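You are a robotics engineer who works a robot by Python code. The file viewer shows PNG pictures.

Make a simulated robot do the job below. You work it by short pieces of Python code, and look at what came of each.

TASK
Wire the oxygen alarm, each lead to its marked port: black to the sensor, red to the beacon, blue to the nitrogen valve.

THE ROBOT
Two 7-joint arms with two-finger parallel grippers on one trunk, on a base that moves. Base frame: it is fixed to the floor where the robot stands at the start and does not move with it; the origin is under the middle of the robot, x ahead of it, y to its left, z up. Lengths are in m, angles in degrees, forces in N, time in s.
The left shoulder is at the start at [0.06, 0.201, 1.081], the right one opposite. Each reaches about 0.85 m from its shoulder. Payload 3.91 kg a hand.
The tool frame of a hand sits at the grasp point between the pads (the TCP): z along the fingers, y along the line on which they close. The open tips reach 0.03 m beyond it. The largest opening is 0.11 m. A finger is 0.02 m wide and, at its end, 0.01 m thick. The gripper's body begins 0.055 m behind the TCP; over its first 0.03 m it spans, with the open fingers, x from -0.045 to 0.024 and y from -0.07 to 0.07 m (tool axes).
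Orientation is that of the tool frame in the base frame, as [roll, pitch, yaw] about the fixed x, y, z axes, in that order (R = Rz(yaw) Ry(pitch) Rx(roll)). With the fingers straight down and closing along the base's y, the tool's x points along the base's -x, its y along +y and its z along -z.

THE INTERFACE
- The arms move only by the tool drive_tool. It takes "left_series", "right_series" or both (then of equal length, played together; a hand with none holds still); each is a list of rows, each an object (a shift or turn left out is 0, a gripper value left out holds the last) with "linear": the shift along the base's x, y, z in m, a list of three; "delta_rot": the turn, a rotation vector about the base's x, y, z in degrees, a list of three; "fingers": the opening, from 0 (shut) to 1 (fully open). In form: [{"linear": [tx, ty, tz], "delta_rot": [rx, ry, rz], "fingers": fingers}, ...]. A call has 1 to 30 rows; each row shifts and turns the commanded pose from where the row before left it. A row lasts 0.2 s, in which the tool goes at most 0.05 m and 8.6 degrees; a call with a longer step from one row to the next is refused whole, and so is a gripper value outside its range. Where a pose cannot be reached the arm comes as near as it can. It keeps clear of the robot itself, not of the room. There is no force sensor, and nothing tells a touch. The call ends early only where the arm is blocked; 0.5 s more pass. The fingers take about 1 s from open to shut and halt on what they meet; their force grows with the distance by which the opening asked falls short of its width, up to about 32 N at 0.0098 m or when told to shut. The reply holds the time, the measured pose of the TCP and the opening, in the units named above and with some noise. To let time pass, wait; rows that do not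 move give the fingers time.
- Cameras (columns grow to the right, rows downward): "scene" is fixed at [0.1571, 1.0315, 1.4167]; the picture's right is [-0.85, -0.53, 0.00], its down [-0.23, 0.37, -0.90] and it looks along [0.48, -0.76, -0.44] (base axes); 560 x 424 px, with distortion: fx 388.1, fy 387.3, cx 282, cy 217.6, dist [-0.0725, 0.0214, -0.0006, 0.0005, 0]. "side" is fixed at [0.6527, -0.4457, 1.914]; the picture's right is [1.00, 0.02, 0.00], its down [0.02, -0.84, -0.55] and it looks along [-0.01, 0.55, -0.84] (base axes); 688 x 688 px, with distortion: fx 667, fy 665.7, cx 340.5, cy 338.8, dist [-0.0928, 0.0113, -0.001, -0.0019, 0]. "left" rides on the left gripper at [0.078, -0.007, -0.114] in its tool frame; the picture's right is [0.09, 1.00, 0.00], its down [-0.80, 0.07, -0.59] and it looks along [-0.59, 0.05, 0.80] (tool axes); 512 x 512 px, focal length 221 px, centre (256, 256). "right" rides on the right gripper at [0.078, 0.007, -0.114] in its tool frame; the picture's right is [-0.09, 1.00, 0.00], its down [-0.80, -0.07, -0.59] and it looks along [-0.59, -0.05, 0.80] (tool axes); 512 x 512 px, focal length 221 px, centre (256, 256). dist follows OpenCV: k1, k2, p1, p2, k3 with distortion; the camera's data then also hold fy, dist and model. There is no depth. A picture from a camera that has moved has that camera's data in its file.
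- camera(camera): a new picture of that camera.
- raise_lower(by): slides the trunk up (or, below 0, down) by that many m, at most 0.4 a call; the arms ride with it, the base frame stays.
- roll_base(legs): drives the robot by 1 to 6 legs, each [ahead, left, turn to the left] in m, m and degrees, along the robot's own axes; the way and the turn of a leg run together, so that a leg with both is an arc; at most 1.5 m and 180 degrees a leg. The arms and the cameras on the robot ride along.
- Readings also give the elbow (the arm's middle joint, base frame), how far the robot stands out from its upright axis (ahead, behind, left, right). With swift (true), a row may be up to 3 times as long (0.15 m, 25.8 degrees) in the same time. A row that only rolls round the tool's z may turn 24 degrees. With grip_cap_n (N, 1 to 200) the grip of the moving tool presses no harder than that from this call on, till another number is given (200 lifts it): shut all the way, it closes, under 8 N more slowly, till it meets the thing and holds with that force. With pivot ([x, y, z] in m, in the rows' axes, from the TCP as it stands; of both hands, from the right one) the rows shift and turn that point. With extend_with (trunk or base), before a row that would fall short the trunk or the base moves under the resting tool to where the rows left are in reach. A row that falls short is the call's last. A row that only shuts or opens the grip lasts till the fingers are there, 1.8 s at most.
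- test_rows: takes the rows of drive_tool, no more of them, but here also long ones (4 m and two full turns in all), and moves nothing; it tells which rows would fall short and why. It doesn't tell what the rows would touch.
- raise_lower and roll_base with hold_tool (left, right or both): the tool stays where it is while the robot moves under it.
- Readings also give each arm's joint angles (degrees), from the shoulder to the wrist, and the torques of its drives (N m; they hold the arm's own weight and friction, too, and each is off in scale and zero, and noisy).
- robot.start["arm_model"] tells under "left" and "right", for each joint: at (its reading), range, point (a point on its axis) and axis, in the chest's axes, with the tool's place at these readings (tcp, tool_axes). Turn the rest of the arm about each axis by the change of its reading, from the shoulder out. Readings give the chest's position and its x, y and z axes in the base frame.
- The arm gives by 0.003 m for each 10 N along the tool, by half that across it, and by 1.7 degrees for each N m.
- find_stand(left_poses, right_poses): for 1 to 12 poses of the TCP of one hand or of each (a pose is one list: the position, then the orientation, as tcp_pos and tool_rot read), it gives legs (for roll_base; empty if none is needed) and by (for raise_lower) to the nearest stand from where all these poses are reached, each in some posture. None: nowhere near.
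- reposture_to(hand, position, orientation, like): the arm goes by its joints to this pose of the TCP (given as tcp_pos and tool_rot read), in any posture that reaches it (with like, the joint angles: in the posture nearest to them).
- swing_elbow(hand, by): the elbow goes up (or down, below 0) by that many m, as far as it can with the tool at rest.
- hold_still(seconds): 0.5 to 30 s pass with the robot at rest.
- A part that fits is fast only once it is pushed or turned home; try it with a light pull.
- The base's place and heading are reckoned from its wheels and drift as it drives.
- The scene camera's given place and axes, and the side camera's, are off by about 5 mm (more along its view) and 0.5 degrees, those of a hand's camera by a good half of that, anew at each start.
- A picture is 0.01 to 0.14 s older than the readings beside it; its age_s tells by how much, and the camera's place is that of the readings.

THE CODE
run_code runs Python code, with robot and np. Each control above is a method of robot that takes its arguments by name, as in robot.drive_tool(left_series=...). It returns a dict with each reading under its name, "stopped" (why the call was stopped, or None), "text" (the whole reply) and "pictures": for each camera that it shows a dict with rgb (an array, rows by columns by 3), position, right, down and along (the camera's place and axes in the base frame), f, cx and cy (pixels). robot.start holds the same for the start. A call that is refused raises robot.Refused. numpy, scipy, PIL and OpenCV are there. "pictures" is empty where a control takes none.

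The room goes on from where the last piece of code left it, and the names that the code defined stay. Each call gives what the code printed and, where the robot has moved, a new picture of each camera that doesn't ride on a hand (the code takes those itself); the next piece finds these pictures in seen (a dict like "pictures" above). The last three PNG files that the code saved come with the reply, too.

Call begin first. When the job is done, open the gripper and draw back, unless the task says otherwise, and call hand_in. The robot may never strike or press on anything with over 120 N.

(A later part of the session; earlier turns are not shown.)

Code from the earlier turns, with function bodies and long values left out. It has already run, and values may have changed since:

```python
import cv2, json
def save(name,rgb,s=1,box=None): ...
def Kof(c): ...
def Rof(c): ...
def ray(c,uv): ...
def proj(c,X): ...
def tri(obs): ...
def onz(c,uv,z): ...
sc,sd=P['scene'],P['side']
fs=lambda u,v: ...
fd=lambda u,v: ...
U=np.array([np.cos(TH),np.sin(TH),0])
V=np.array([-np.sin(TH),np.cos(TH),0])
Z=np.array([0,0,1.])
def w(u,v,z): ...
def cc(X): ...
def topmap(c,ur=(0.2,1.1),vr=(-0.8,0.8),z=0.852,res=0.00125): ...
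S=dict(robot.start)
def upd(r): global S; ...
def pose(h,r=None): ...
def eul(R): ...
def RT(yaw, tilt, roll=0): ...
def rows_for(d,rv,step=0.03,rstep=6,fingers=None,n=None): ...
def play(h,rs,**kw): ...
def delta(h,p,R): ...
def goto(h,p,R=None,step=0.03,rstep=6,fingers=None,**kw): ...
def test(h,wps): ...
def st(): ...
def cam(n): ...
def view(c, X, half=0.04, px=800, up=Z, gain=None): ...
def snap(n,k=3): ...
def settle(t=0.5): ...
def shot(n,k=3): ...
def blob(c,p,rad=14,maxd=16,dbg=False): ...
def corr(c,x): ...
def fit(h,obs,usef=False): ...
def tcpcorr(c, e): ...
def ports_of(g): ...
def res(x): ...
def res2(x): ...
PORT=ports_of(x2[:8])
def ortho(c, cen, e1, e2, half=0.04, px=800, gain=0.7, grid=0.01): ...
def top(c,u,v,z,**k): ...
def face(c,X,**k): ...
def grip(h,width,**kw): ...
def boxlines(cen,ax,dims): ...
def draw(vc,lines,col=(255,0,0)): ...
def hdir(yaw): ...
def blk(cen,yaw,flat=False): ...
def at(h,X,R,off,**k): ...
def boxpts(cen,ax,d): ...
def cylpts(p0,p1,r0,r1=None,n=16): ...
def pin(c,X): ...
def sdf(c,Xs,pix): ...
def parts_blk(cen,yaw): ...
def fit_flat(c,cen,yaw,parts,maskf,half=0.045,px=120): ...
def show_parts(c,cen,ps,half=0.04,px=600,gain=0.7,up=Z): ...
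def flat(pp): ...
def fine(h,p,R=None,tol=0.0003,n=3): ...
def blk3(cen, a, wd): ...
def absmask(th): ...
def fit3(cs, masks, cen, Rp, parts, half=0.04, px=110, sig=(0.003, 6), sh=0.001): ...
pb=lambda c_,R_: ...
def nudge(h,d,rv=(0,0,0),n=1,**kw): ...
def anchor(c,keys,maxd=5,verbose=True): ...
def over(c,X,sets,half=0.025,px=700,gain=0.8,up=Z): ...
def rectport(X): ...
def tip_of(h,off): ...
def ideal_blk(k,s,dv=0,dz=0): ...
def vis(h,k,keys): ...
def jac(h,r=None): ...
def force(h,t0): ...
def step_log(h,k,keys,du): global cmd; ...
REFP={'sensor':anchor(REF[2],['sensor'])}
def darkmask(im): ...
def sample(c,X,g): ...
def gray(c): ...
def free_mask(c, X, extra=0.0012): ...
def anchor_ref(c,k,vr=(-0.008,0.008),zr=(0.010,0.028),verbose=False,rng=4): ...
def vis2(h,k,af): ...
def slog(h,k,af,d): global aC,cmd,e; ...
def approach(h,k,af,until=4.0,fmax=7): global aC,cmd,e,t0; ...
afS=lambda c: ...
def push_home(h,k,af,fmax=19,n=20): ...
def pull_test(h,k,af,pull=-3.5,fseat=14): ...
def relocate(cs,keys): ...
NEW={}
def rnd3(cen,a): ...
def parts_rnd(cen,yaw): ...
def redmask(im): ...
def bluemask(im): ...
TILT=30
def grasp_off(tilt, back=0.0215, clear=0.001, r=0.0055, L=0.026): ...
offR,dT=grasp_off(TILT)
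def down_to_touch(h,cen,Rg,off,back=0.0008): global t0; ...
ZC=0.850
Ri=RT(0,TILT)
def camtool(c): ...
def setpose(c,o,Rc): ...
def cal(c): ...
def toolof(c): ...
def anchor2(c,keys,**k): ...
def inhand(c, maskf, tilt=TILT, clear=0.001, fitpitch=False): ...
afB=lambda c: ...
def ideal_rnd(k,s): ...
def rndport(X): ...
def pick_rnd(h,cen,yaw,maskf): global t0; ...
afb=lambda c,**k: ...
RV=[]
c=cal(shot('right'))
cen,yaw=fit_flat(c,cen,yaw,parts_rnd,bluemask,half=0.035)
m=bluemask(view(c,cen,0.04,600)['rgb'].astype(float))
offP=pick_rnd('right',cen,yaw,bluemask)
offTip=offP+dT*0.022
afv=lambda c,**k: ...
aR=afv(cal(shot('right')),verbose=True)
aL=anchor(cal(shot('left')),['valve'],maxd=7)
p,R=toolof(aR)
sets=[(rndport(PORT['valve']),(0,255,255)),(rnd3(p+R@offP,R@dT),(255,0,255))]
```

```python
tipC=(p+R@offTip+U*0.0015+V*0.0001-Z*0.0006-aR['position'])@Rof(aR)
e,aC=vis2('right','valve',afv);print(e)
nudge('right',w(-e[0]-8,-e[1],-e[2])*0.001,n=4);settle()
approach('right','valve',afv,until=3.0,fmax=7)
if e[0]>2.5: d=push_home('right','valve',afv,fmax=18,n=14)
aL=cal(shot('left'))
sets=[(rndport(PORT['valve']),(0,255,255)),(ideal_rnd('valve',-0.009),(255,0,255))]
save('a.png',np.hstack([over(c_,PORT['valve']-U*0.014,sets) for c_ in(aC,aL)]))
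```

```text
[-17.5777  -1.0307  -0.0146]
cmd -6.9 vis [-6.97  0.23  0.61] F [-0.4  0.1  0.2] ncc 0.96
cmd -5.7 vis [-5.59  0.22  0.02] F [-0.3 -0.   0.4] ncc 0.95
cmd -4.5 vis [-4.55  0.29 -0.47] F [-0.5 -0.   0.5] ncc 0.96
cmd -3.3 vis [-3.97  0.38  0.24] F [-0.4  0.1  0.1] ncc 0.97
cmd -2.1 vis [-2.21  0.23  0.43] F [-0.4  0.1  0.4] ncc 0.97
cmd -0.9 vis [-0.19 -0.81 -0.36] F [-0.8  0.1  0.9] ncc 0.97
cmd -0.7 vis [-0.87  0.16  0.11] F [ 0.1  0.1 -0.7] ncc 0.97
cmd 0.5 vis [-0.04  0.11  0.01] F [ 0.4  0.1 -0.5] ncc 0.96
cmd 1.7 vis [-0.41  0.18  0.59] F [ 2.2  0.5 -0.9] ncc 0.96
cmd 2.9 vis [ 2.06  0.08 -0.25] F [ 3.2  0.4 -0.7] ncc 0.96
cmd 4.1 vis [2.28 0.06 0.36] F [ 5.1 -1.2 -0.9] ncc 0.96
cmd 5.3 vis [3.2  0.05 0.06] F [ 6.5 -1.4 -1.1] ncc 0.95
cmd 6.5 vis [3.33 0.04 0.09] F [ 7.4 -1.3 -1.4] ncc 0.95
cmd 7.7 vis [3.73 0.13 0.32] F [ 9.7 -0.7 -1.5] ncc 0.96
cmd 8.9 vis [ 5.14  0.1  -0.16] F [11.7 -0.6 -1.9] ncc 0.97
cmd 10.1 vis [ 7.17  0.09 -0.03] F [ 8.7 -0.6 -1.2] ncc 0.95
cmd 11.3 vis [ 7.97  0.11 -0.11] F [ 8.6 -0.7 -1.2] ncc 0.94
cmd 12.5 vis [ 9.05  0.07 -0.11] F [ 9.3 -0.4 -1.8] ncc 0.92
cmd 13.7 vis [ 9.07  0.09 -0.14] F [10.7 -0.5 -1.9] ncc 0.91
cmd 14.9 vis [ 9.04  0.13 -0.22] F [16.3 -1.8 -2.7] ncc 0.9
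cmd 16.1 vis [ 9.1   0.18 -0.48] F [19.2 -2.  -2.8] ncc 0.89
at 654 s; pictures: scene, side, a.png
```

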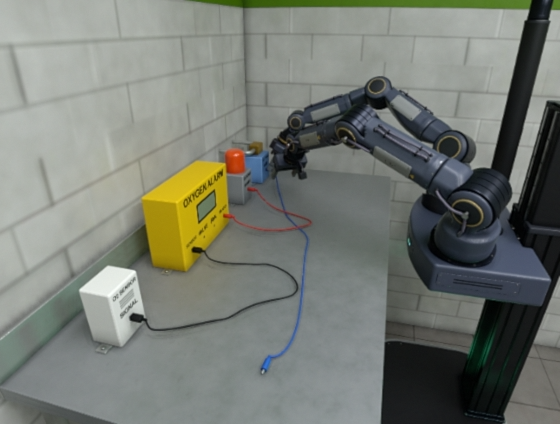

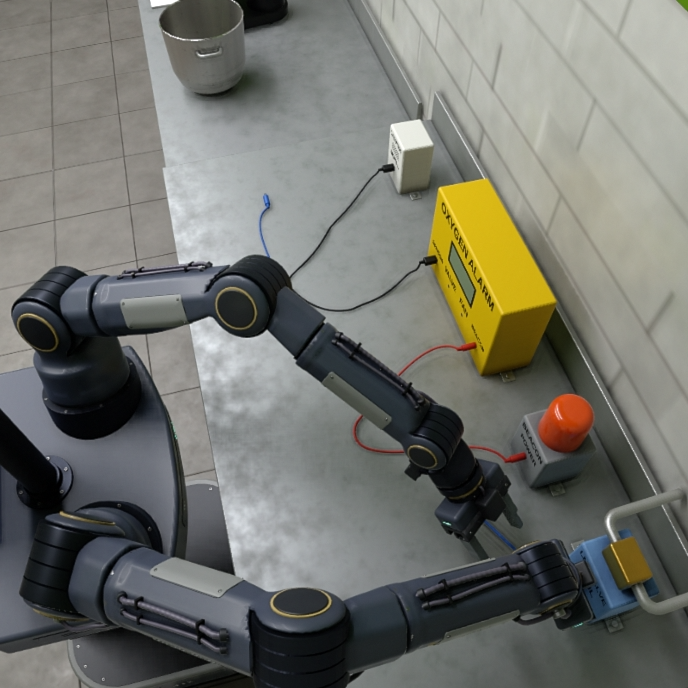

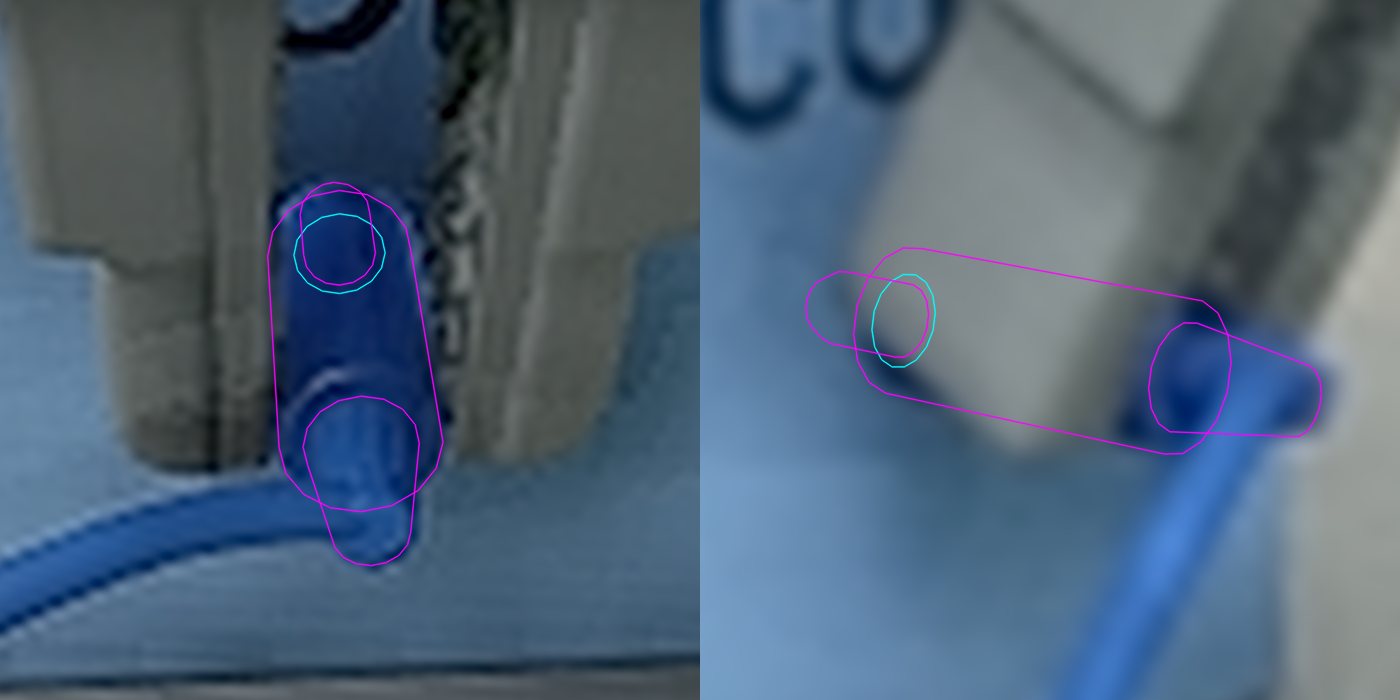

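```python
pull_test('right','valve',afv,pull=-2.5)
grip('right',0.026);p,R=pose('right');goto('right',p+w(-0.008,0,0.032),None,step=0.008);settle()
aR2=afv(cal(shot('right')),vr=(-0.012,0.012),verbose=True);aL=cal(shot('left'))
sets=[(ideal_rnd('valve',-0.009)[:2],(255,0,255))]
save('a.png',np.hstack([over(c_,PORT['valve']-U*0.012,sets,px=600) for c_ in(aR2,aL)]))
goto('left',w(0.75,-0.30,1.0),RT(-45,35));goto('left',w(0.66,0.10,1.06),RT(0,25))
goto('right',w(0.79,-0.47,1.01),RT(0,28));goto('right',w(0.66,-0.30,1.05),RT(0,25))
upd(robot.roll_base(legs=[[0,0.28,0]]));st();print('base uv',cc(np.r_[S['robot x, y, heading'][:2],0]))
```

```text
cmd 12.6 vis [ 8.73  0.2  -0.28] F [10.1 -1.9 -1.9] ncc 0.91
cmd 11.6 vis [ 9.31  0.1  -0.47] F [ 5.5 -1.1 -0.6] ncc 0.91
cmd 10.6 vis [ 9.29  0.1  -0.45] F [ 3.  -1.2 -0.2] ncc 0.92
cmd 9.6 vis [ 9.2   0.11 -0.37] F [ 0.6 -2.2  0.1] ncc 0.92
cmd 8.6 vis [ 8.52  0.2  -0.13] F [-3.6 -1.4  2.9] ncc 0.92
pulled: moved 0.58 at -3.59972248500125
cmd 10.6 vis [ 8.82  0.19 -0.23] F [ 1.9 -2.6 -0.2] ncc 0.92
cmd 12.6 vis [ 9.04  0.14 -0.44] F [ 7.3 -2.1 -1.5] ncc 0.92
cmd 14.6 vis [ 9.38  0.1  -0.56] F [13.4 -2.8 -2.4] ncc 0.91
cmd 16.6 vis [ 8.23  0.19 -0.17] F [18.7 -3.  -3. ] ncc 0.89
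reseated -0.87
cmd 15.1 vis [ 8.2   0.18 -0.14] F [16.7 -3.  -2.4] ncc 0.9
cmd 13.6 vis [ 8.51  0.15 -0.25] F [10.7 -1.5 -1.7] ncc 0.92
cmd 12.1 vis [ 8.86  0.14 -0.36] F [ 8.1 -1.6 -1.5] ncc 0.91
cmd 10.6 vis [ 9.04  0.14 -0.4 ] F [ 2.2 -0.9  0.1] ncc 0.92
anchor_ref [-0.2   0.06] ncc 0.934 4514
left uvz [0.662 0.381 1.061] z [ 0.4194  0.0039 -0.9078] y [-0.006   1.      0.0016] grip 0.0707 q [-28.0, 14.7, -26.0, 108.4, -23.8, 36.0, 16.7] elbow [0.307  0.4314 1.4005]
right uvz [ 0.6627 -0.0199  1.0503] z [ 0.4242 -0.0067 -0.9056] y [ 0.0057  1.     -0.0047] grip 0.0253 q [7.0, 18.5, 24.1, 109.4, -49.8, 43.4, 44.4] elbow [ 0.3365 -0.1672  1.3766]
t 679.3 base [0.1203, 0.2001, 16.6] trunk [-0.525, 0.065] out [0.512, 0.287, 0.336, 0.396]
base uv [0.1733 0.1565 0.    ]
at 679 s; pictures: scene, side, a.png
```

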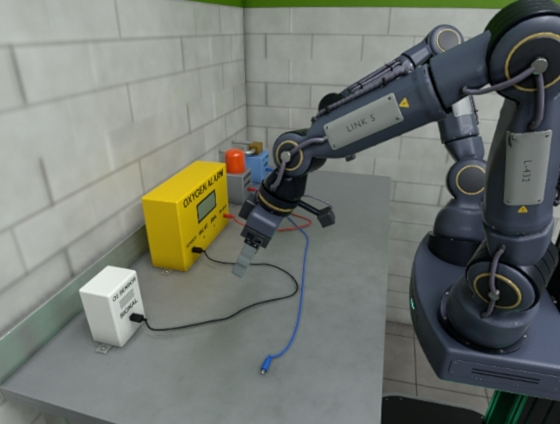

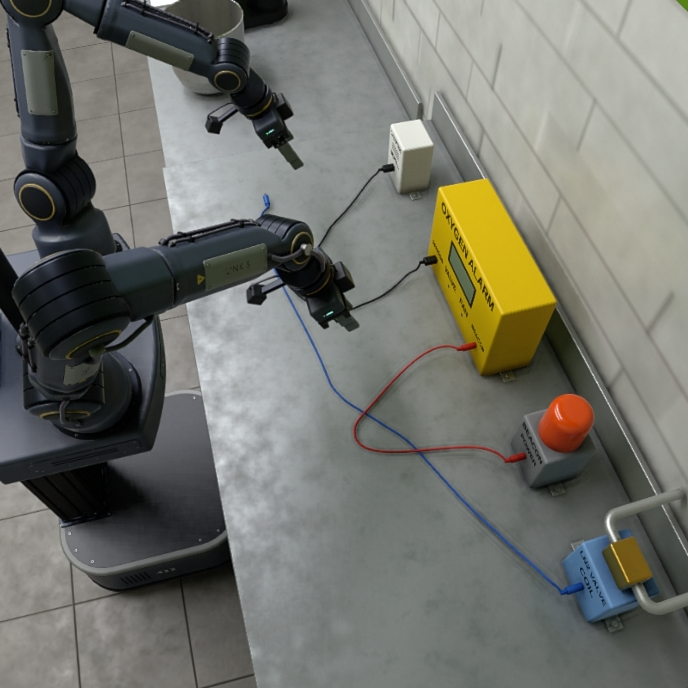

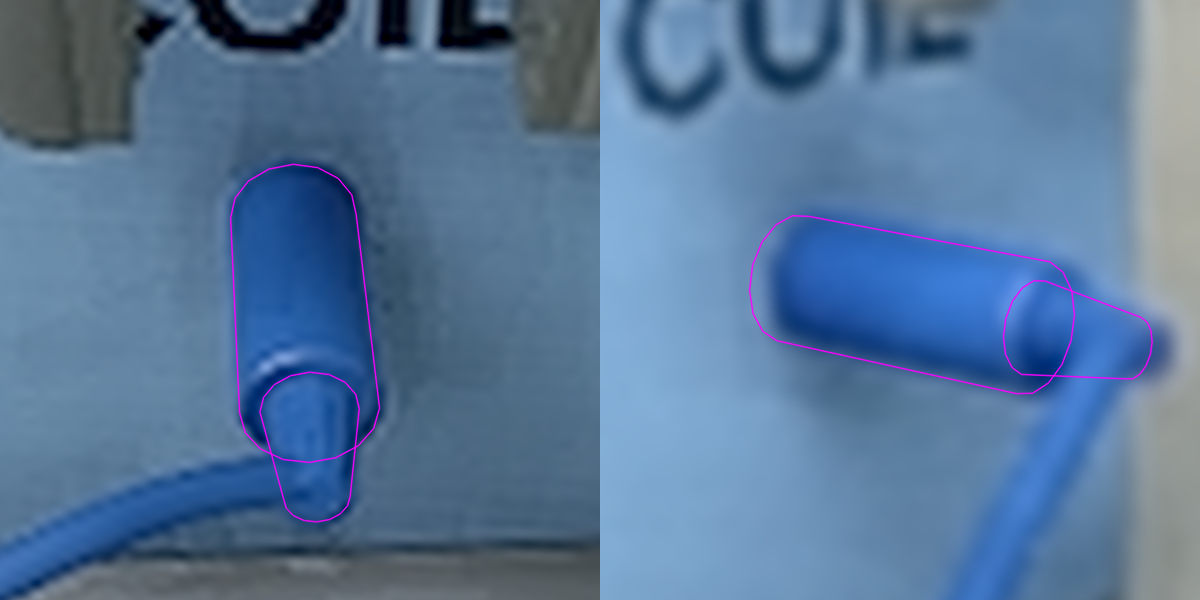

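```python
goto('left',w(0.66,0.58,1.15),RT(0,25))
RA=[]
for (u,v,z,yw,tl) in [(0.79,0.02,0.96,20,35),(0.82,0.06,0.98,0,30),(0.84,0.055,0.935,0,30)]:
    goto('right',w(u,v,z),RT(yw,tl),fingers=1);settle();RA.append(cal(shot('right')))
relocate(RA,['VALVE','FAN'])
save('b.png',np.hstack([face(c_,PORT['VALVE']+Z*0.015-V*0.02,half=0.1,px=500,gain=1) for c_ in RA]))
goto('right',w(0.76,0.10,1.0),RT(10,28),fingers=0.026/0.11)
goto('right',w(0.64,0.32,0.98),RT(60,28))
cen=w(0.617,0.44,ZC+0.0055);yaw=88
at('right',cen+Z*0.035,RT(yaw,TILT),offR);settle()
c=cal(shot('right'));cen,yaw=fit_flat(c,cen,yaw,parts_rnd,bluemask,half=0.035);print(cc(cen),yaw)
save('a.png',show_parts(c,cen,flat(parts_rnd(cen,yaw)),half=0.04,px=600));st()
```

```text
goto residual left [-0.0004  0.0035  0.0022] [ 0.0279  0.2178 -0.2576]
VALVE 3 [0.9041 0.0893 0.8931] [ 2.5  0.7 -0.5] [0.0002, 0.0002, 0.0002]
FAN 3 [0.9037 0.0188 0.8932] [ 2.  -0.  -0.4] [0.0002, 0.0002, 0.0002]
[0.6174 0.446  0.8555] 87.30294679048667
left uvz [0.6592 0.578  1.1478] z [ 0.4258  0.0005 -0.9048] y [-0.0045  1.     -0.0016] grip 0.0707 q [-4.8, 8.8, -28.4, 85.9, -3.9, 55.2, -25.0] elbow [0.2842 0.4663 1.3944]
right uvz [0.6169 0.4257 0.9174] z [ 0.0191  0.4966 -0.8678] y [-0.9994  0.0331 -0.003 ] grip 0.0257 q [-18.8, 77.8, 45.1, 71.5, -56.7, 44.1, -15.0] elbow [0.5435 0.0285 1.1843]
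t 693.5 base [0.1204, 0.1999, 16.6] trunk [-0.525, 0.065] out [0.509, 0.287, 0.48, 0.29]
at 693 s; pictures: scene, side, b.png, a.png
```

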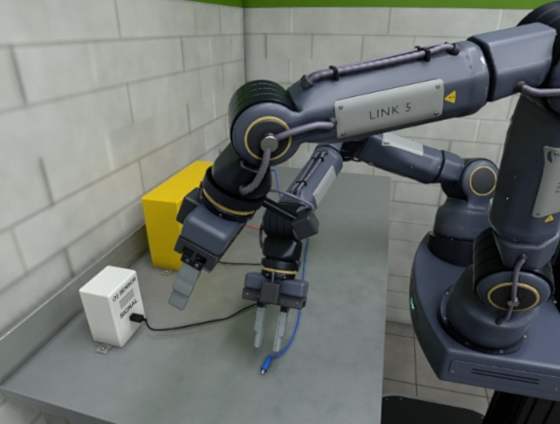

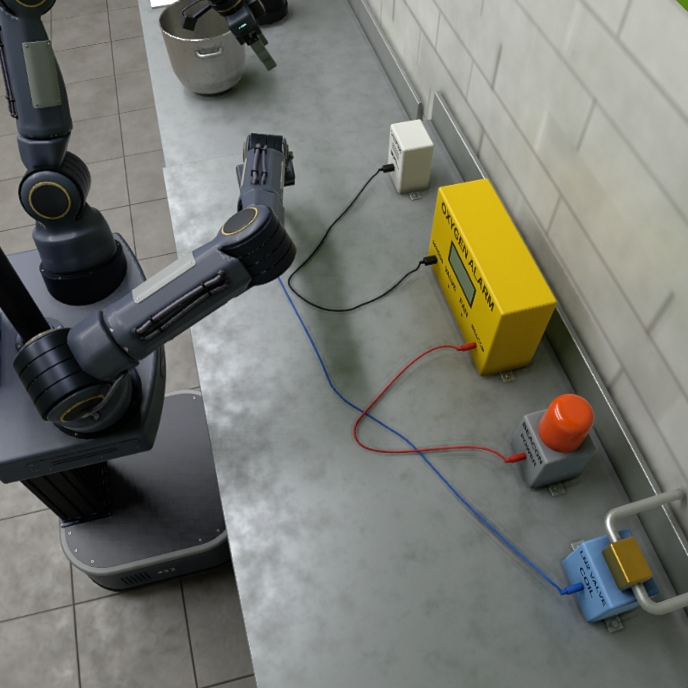

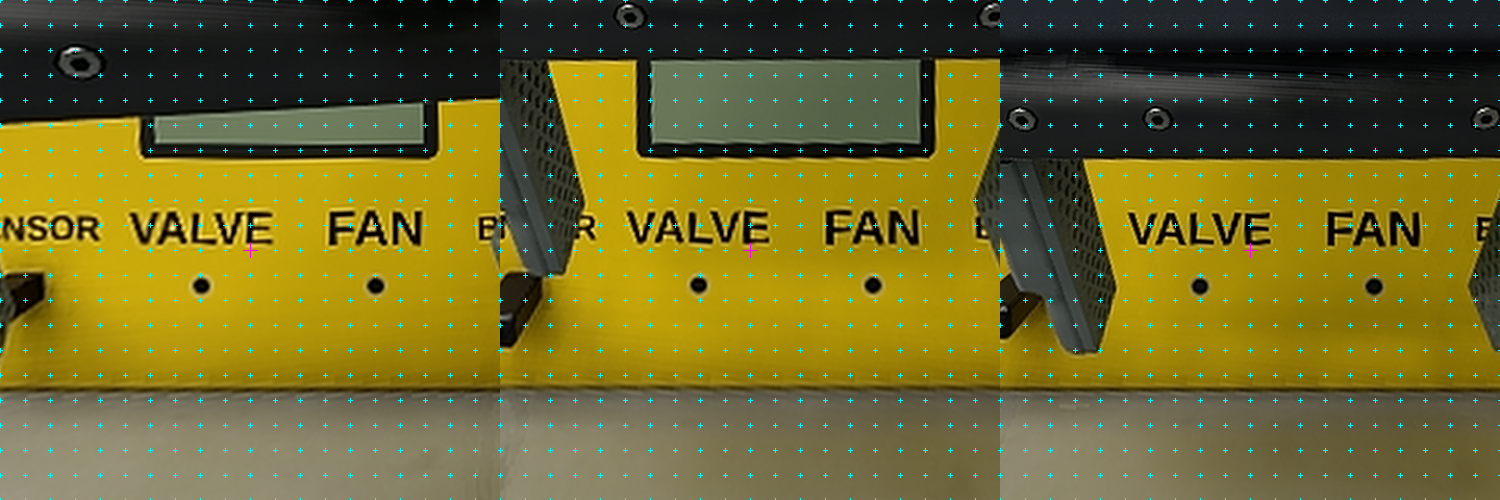

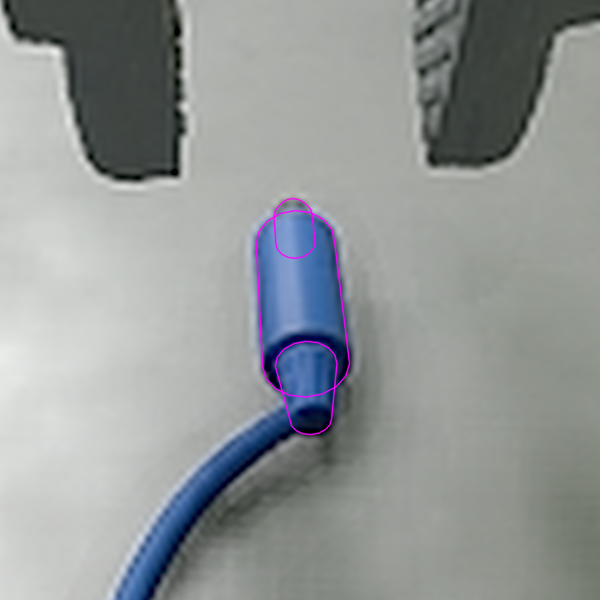

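```python
PORT['VALVE']=NEW['VALVE']-U*0.0005;PORT['FAN']=NEW['FAN']-U*0.0003
REFP['VALVE']=anchor(RA[2],['VALVE','FAN'])
offP=pick_rnd('right',cen,yaw,bluemask);print(offP);offTip=offP+dT*0.022
at('right',w(0.62,0.28,0.94),RT(55,TILT),offTip,step=0.015,rstep=4)
at('right',w(0.70,0.10,0.94),RT(15,TILT),offTip,step=0.015,rstep=4)
at('right',w(0.82,0.085,0.91),Ri,offTip,step=0.015,rstep=4)
at('right',PORT['VALVE']-U*0.02,Ri,offTip,step=0.01);settle()
afV=lambda c:anchor(c,['FAN'],maxd=7,verbose=False)
c=cal(shot('right'));aR=afV(c);aR_=anchor_ref(c,'VALVE',verbose=True);print(cc(aR['position']-aR_['position'])*1000)
offP=inhand(aR,bluemask);offTip=offP+dT*0.022
p,R=toolof(aR);sets=[(rndport(PORT['VALVE']),(0,255,255)),(rnd3(p+R@offP,R@dT),(255,0,255))]
save('b.png',over(aR,p+R@offP+U*0.012,sets,half=0.035));print(cc(p+R@offTip-PORT['VALVE'])*1000);st()
```

```text
anchor right ['VALVE', 'FAN'] shift [-0.2746  0.1672  0.1209] res [ 0.02 -0.05 -0.02  0.05]
corner z 0.8545 F [ 0.5  0.7 -0.8]
corner z 0.8543 F [ 0.5  0.5 -0.4]
corner z 0.8523 F [ 0.3  0.1 -0.1]
corner z 0.8506 F [ 0.  -0.3  0.3]
corner z 0.8512 F [ 0.5  0.7 -0.9]
corner z 0.8496 F [ 0.2  1.1 -1.2]
corner z 0.8496 F [ 0.5  0.4 -2.7]
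forward,side [-1.78  1.67]
up F [ 0.5 -0.7 -2.6]
up F [-0.  -1.4 -0.3]
correction [-1.3633 -2.0142  0.    ]
forward,side [ 2.21 -0.17]
width 0.0104
forward,side [2.96 0.41]
[-0.0022  0.0004  0.0318]
anchor_ref [ 1.11 -0.16] ncc 0.983 1032
[ 0.1297 -0.4099 -0.288 ]
forward,side [0.95 0.63]
[-20.6837  -0.5947  -1.0786]
left uvz [0.6592 0.5778 1.1479] z [ 0.4258  0.0005 -0.9048] y [-0.0045  1.     -0.0016] grip 0.0707 q [-4.8, 8.8, -28.4, 85.8, -3.9, 55.4, -25.0] elbow [0.2822 0.4675 1.3966]
right uvz [0.8442 0.0877 0.9177] z [ 0.5045  0.0018 -0.8634] y [-0.0035  1.      0.    ] grip 0.0104 q [-8.1, 59.3, 11.4, 72.4, -63.0, 37.1, 54.5] elbow [ 0.5208 -0.0693  1.2583]
t 715.4 base [0.1204, 0.1999, 16.6] trunk [-0.525, 0.065] out [0.697, 0.287, 0.48, 0.294]
at 715 s; pictures: scene, side, a.png, b.png
```

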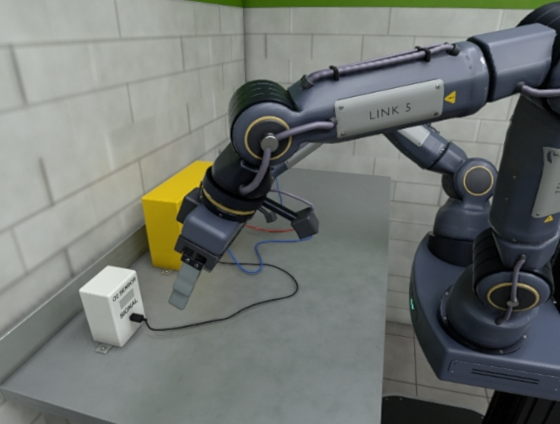

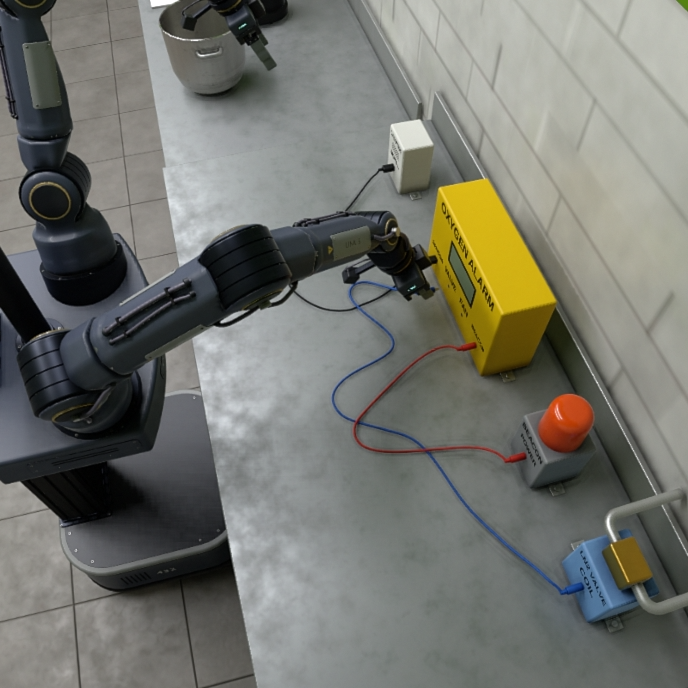

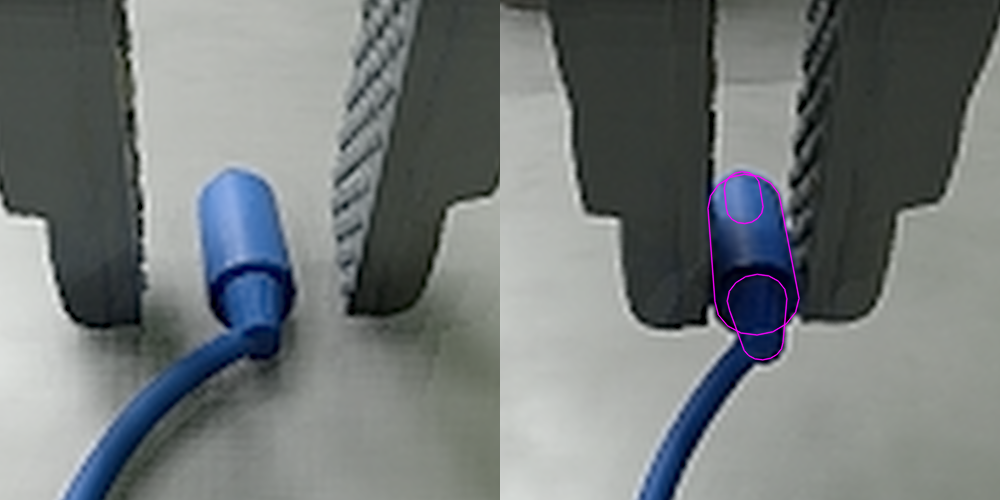

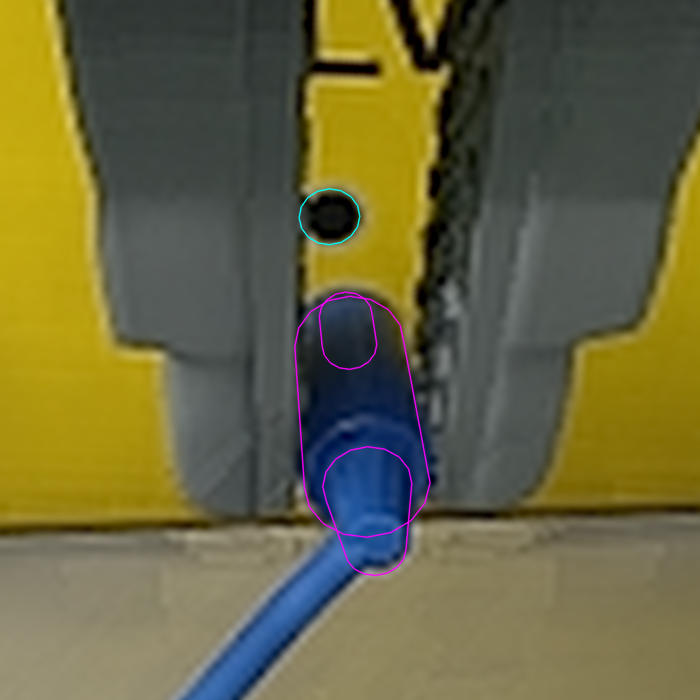

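```python
offP=np.array([-0.0022,0.0004,0.0318]);offTip=offP+dT*0.022
tipC=(p+R@offTip+U*0.0003+V*0.0004-aR['position'])@Rof(aR)
e,aC=vis2('right','VALVE',afV);print(e)
nudge('right',w(-e[0]-8,-e[1],-e[2])*0.001,n=4);settle()
approach('right','VALVE',afV,until=3.0,fmax=7)
if e[0]>2.5: d=push_home('right','VALVE',afV,fmax=18,n=14)
sets=[(rndport(PORT['VALVE']),(0,255,255)),(ideal_rnd('VALVE',-0.009),(255,0,255))]
save('a.png',over(aC,PORT['VALVE']-U*0.014,sets))
```

```text
[-18.3731  -0.4173  -1.0303]
cmd -7.8 vis [-8.09  0.05  0.62] F [ 0.3  0.1 -0.4] ncc 0
cmd -6.6 vis [-7.   -0.1  -0.32] F [-0.3 -0.   0.4] ncc 0
cmd -5.4 vis [-5.71  0.52 -0.33] F [ 0.2 -0.1 -0.1] ncc 0
cmd -4.2 vis [-3.9  -0.58  0.34] F [ 0.  -0.   0.3] ncc 0
cmd -3.0 vis [-3.64  0.5   0.66] F [-0.   0.1 -0. ] ncc 0
cmd -1.8 vis [-2.05  0.08 -0.27] F [-0.1  0.1  0.2] ncc 0
cmd -0.6 vis [-0.58 -0.34 -0.25] F [-0.2 -0.1  0.3] ncc 0
cmd 0.6 vis [ 0.86 -0.23 -0.08] F [-0.1  0.1  0.2] ncc 0
cmd 1.8 vis [ 2.06 -0.05 -0.13] F [ 1.  -1.1  0.5] ncc 0
cmd 3.0 vis [ 2.53  0.01 -0.19] F [ 2.1 -1.1  0.7] ncc 0
cmd 4.2 vis [ 3.02 -0.02 -0.21] F [ 2.8 -0.9  0.6] ncc 0
cmd 5.4 vis [ 3.52  0.17 -0.01] F [ 4.2 -0.6  0.4] ncc 0
cmd 6.6 vis [3.42 0.57 0.3 ] F [ 4.9 -0.3  0.1] ncc 0
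cmd 7.8 vis [4.53 0.36 0.12] F [ 7.1 -0.8 -0.6] ncc 0
cmd 9.0 vis [4.85 0.37 0.13] F [ 8.2 -0.6 -0.6] ncc 0
cmd 10.2 vis [ 6.36 -0.   -0.35] F [10.4 -0.2 -0.7] ncc 0
cmd 11.4 vis [ 6.69 -0.01 -0.35] F [11.5  0.  -0.3] ncc 0
cmd 12.6 vis [ 9.14  0.12 -0.23] F [ 8.4 -1.1  0.7] ncc 0
cmd 13.8 vis [10.41  0.06 -0.35] F [ 9.1 -0.5  0.3] ncc 0
cmd 15.0 vis [10.43  0.31  0.  ] F [11.5 -1.2 -0.2] ncc 0
cmd 16.2 vis [10.39  0.32 -0.02] F [12.5 -1.3 -0. ] ncc 0
cmd 17.4 vis [10.6   0.22 -0.12] F [17.4 -0.3 -1. ] ncc 0
cmd 18.6 vis [10.62  0.24 -0.23] F [19.8  0.4 -1.5] ncc 0
at 739 s; pictures: scene, side, a.png
```

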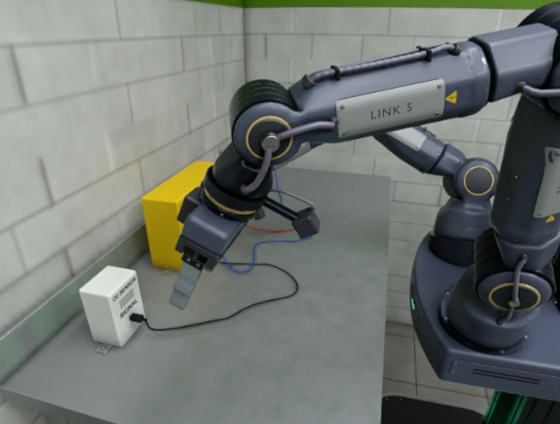

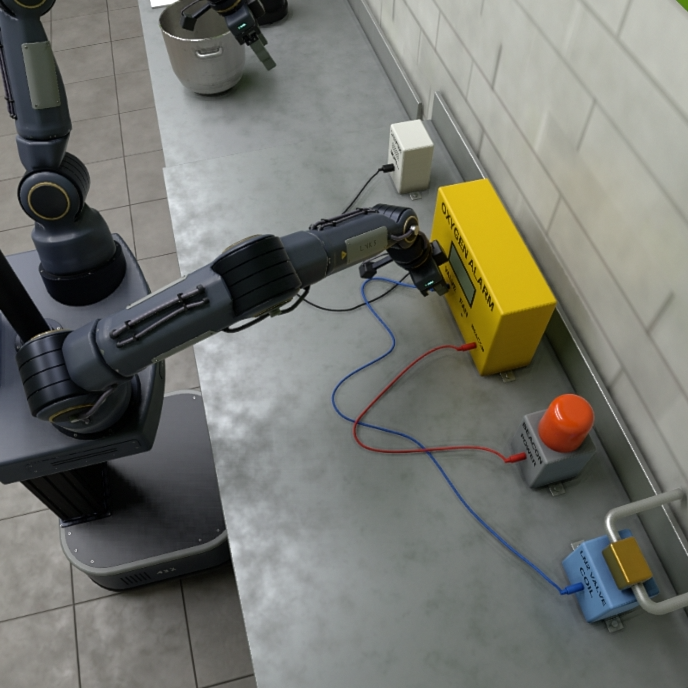

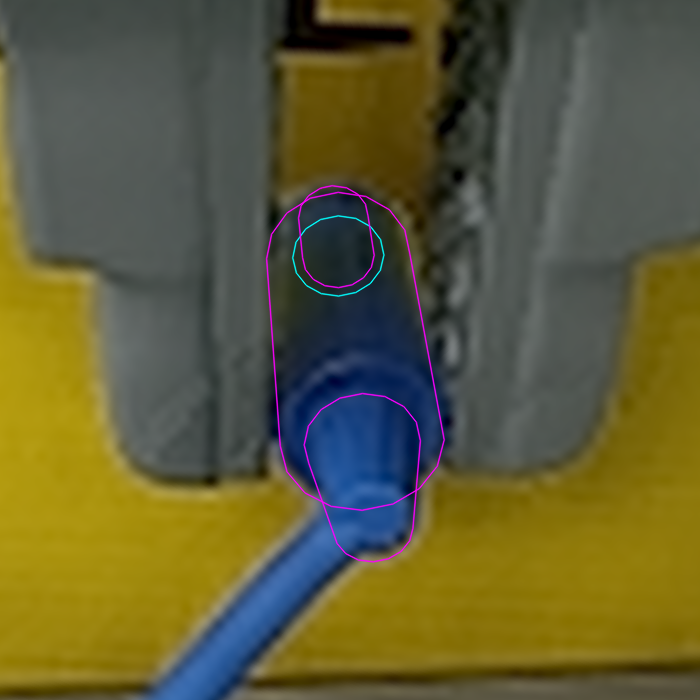

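```python
pull_test('right','VALVE',afV,pull=-2.5)
grip('right',0.026);p,R=pose('right');goto('right',p+w(-0.01,0,0.032),None,step=0.008);settle()
aR2=afV(cal(shot('right')))
im1=over(aR2,PORT['VALVE']-U*0.012,[(ideal_rnd('VALVE',-0.009)[:2],(255,0,255))],px=500)
goto('right',w(0.82,0.06,0.995),RT(0,25),step=0.015);grip('right',0.11);settle()
d_=PORT['FAN']-PORT['VALVE'];PORT['BEACON']=PORT['FAN']+d_*0.997;PORT['SENSOR']=PORT['VALVE']-d_*0.997
c=afV(cal(shot('right')))
im2=over(c,PORT['SENSOR']-U*0.012,[(ideal_blk('SENSOR',-0.013)[:2],(255,0,255))],px=500)
im3=over(c,PORT['BEACON']-U*0.012,[(ideal_rnd('BEACON',-0.009)[:2],(255,0,255))],px=500)
save('a.png',np.hstack([im2,im1,im3]));save('b.png',c['rgb'][::-1,::-1][200:460],2.5)
```

```text
cmd 15.1 vis [10.5   0.31 -0.17] F [12.3  0.5 -0.3] ncc 0
cmd 14.1 vis [10.73  0.21 -0.24] F [ 9.2 -0.2  0.2] ncc 0
cmd 13.1 vis [10.59  0.29 -0.16] F [ 6.6 -0.7  0.8] ncc 0
cmd 12.1 vis [10.53  0.31 -0.1 ] F [ 4.4 -1.4  1.4] ncc 0
cmd 11.1 vis [11.33 -0.08 -0.43] F [ 1.1 -1.4  2. ] ncc 0
cmd 10.1 vis [10.65  0.21 -0.17] F [-1.9 -2.2  2.1] ncc 0
cmd 9.1 vis [10.17  0.42  0.11] F [-5.  -3.1  2.3] ncc 0
pulled: moved 0.45 at -4.954509397371866
cmd 11.1 vis [10.25  0.44  0.12] F [ 0.1 -2.1  4.1] ncc 0
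cmd 13.1 vis [10.3   0.41  0.13] F [ 4.  -2.5  2.2] ncc 0
cmd 15.1 vis [10.78  0.14 -0.32] F [ 9.  -1.4  0.5] ncc 0
cmd 17.1 vis [10.51  0.29 -0.16] F [15.6 -1.  -1.1] ncc 0
reseated -0.12
cmd 15.6 vis [10.71  0.19 -0.22] F [12.4 -0.6  0.4] ncc 0
cmd 14.1 vis [10.8   0.22 -0.15] F [ 6.7 -1.7  1.4] ncc 0
cmd 12.6 vis [10.48  0.34 -0.01] F [ 3.9 -1.3  2.1] ncc 0
at 758 s; pictures: scene, side, a.png, b.png
```

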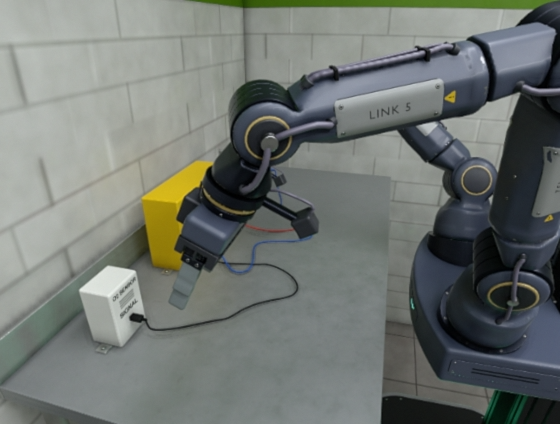

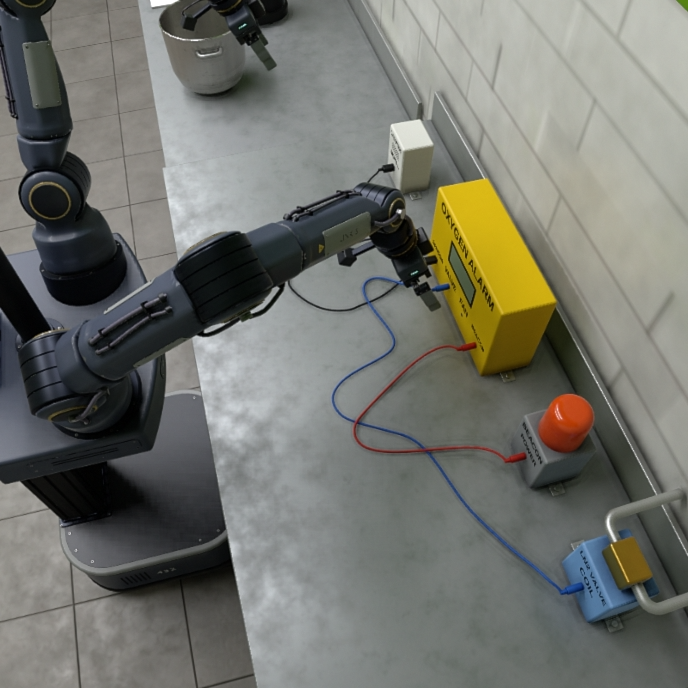

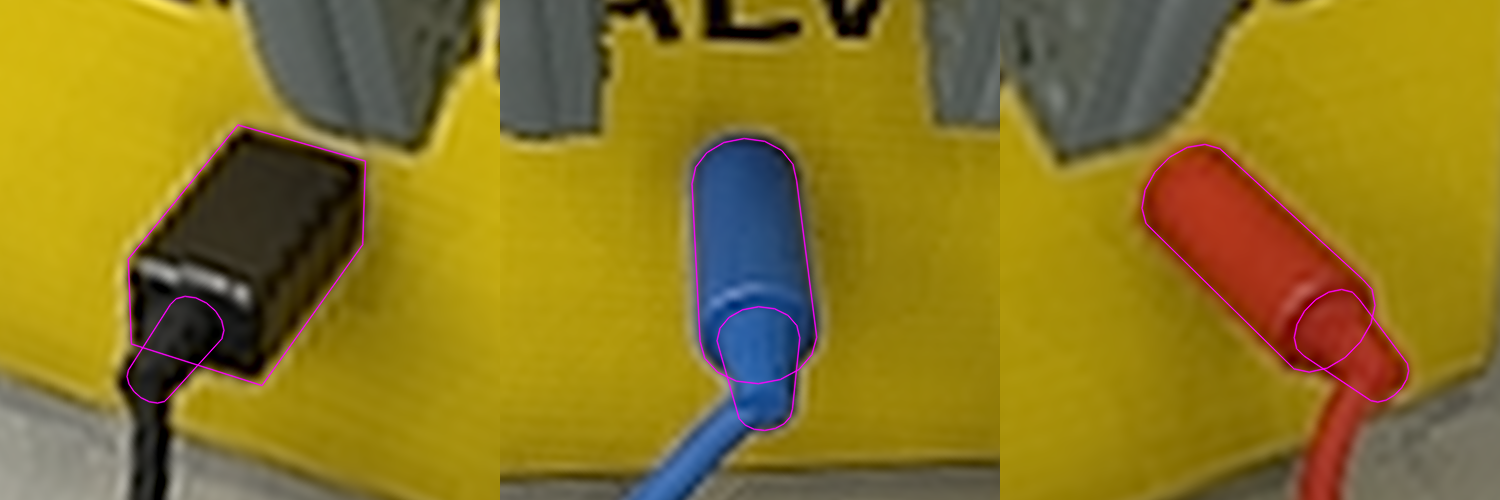

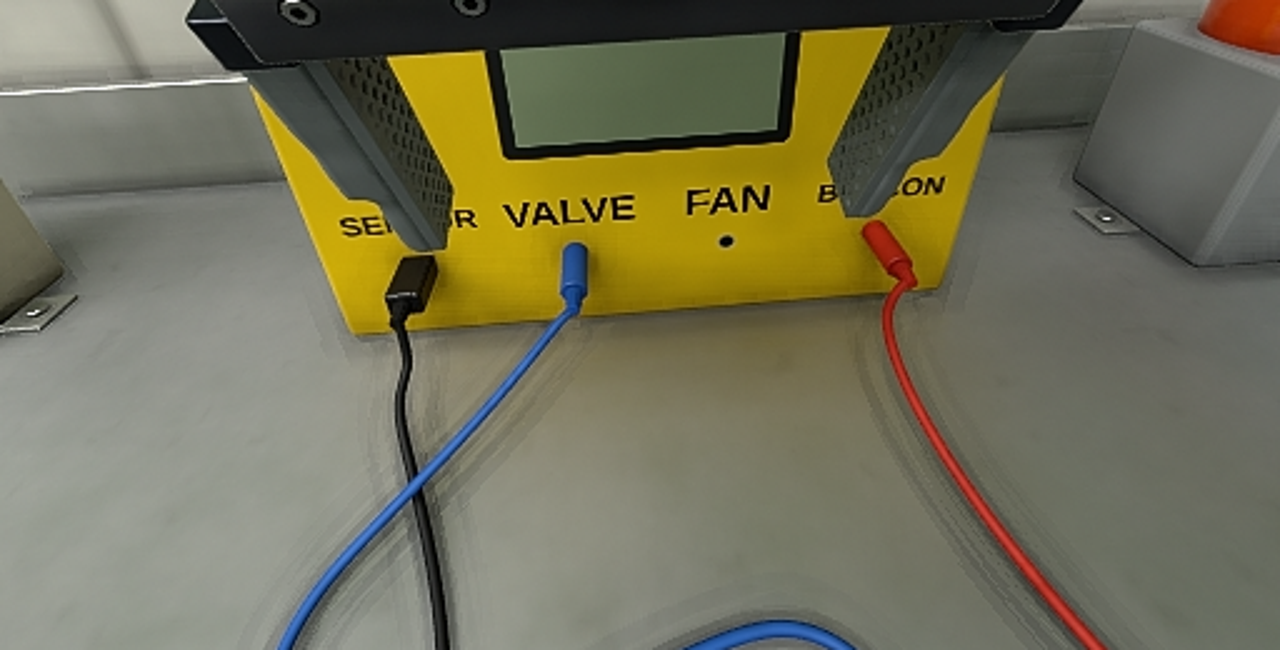

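```python
goto('right',w(0.60,-0.06,1.12),RT(0,20))
goto('left',w(0.72,0.48,1.08),RT(0,25),fingers=1);goto('left',w(0.81,0.46,0.985),RT(-15,28));settle()
c=anchor_ref(cal(shot('left')),'sensor',vr=(-0.025,0.025),zr=(0.012,0.04),verbose=True,rng=8)
im0=over(c,PORT['sensor']-U*0.012,[(ideal_blk('sensor',-0.013)[:2],(255,0,255))],px=480,half=0.03)
goto('left',w(0.58,0.40,1.14),RT(0,20))
upd(robot.hold_still(seconds=5));st()
s_=snap('side',4)
ims=[view(s_,X,0.055,480)['rgb'] for X in(w(0.89,-0.277,0.895),w(0.89,-0.5,0.895))]
save('a.png',np.hstack([im0]+ims))
d_=np.abs(cv2.GaussianBlur(s_['rgb'],(3,3),0)-cv2.GaussianBlur(sd['rgb'].astype(np.float32),(3,3),0)).mean(-1)
save('b.png',np.clip(d_*4,0,255))
```

```text
anchor_ref [ 4.76 -2.71] ncc 0.512 15698
left uvz [0.5802 0.3993 1.1396] z [ 0.3469  0.0035 -0.9379] y [-0.0012  1.      0.0033] grip 0.11 q [-32.0, -3.5, -21.5, 109.5, -28.0, 59.1, 18.3] elbow [0.2139 0.4805 1.3936]
right uvz [ 0.5992 -0.0604  1.1194] z [ 0.347  -0.0052 -0.9379] y [-0.0028  1.     -0.0065] grip 0.1098 q [12.0, 2.6, 25.8, 109.6, -30.4, 55.5, 24.5] elbow [ 0.247  -0.1672  1.3982]
t 771.2 base [0.1204, 0.1999, 16.6] trunk [-0.525, 0.065] out [0.45, 0.287, 0.396, 0.39]
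at 771 s; pictures: scene, side, a.png, b.png
```

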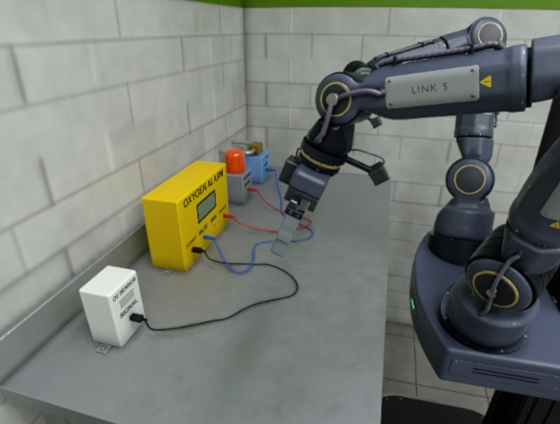

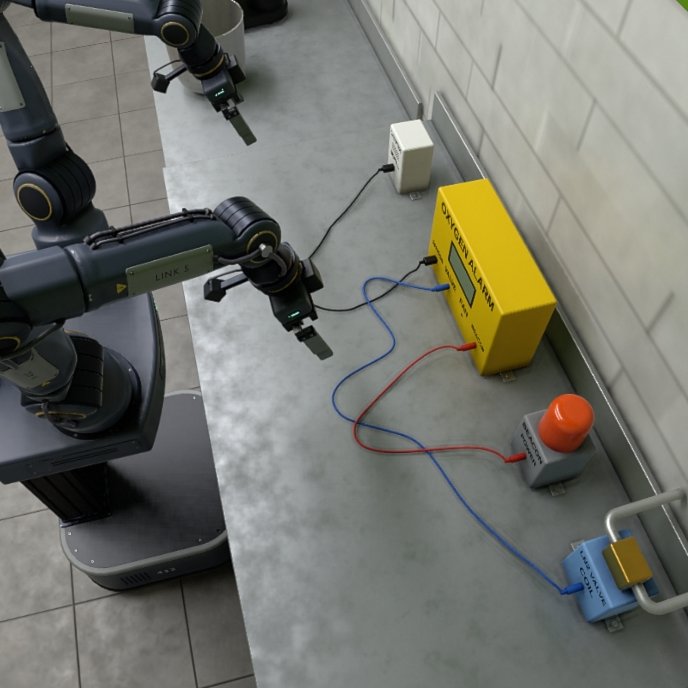

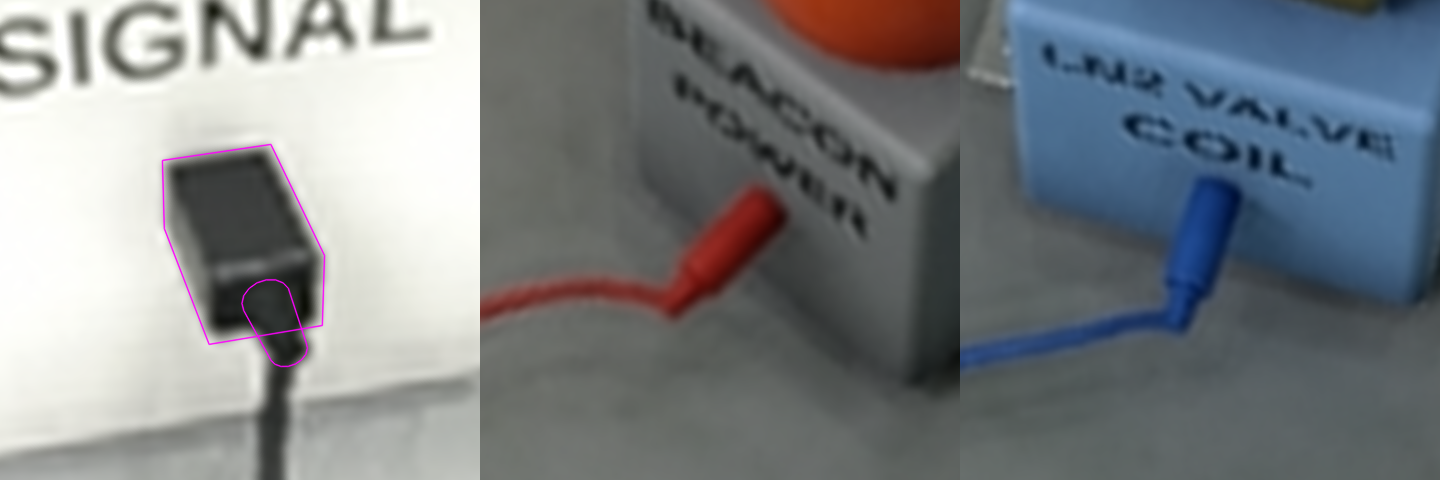

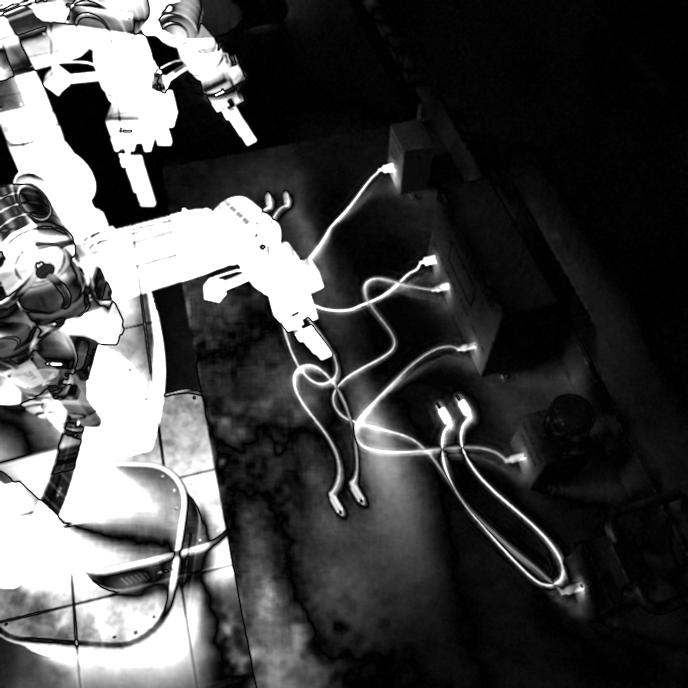

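Request:
hand_in()

```text
Handed in.
```

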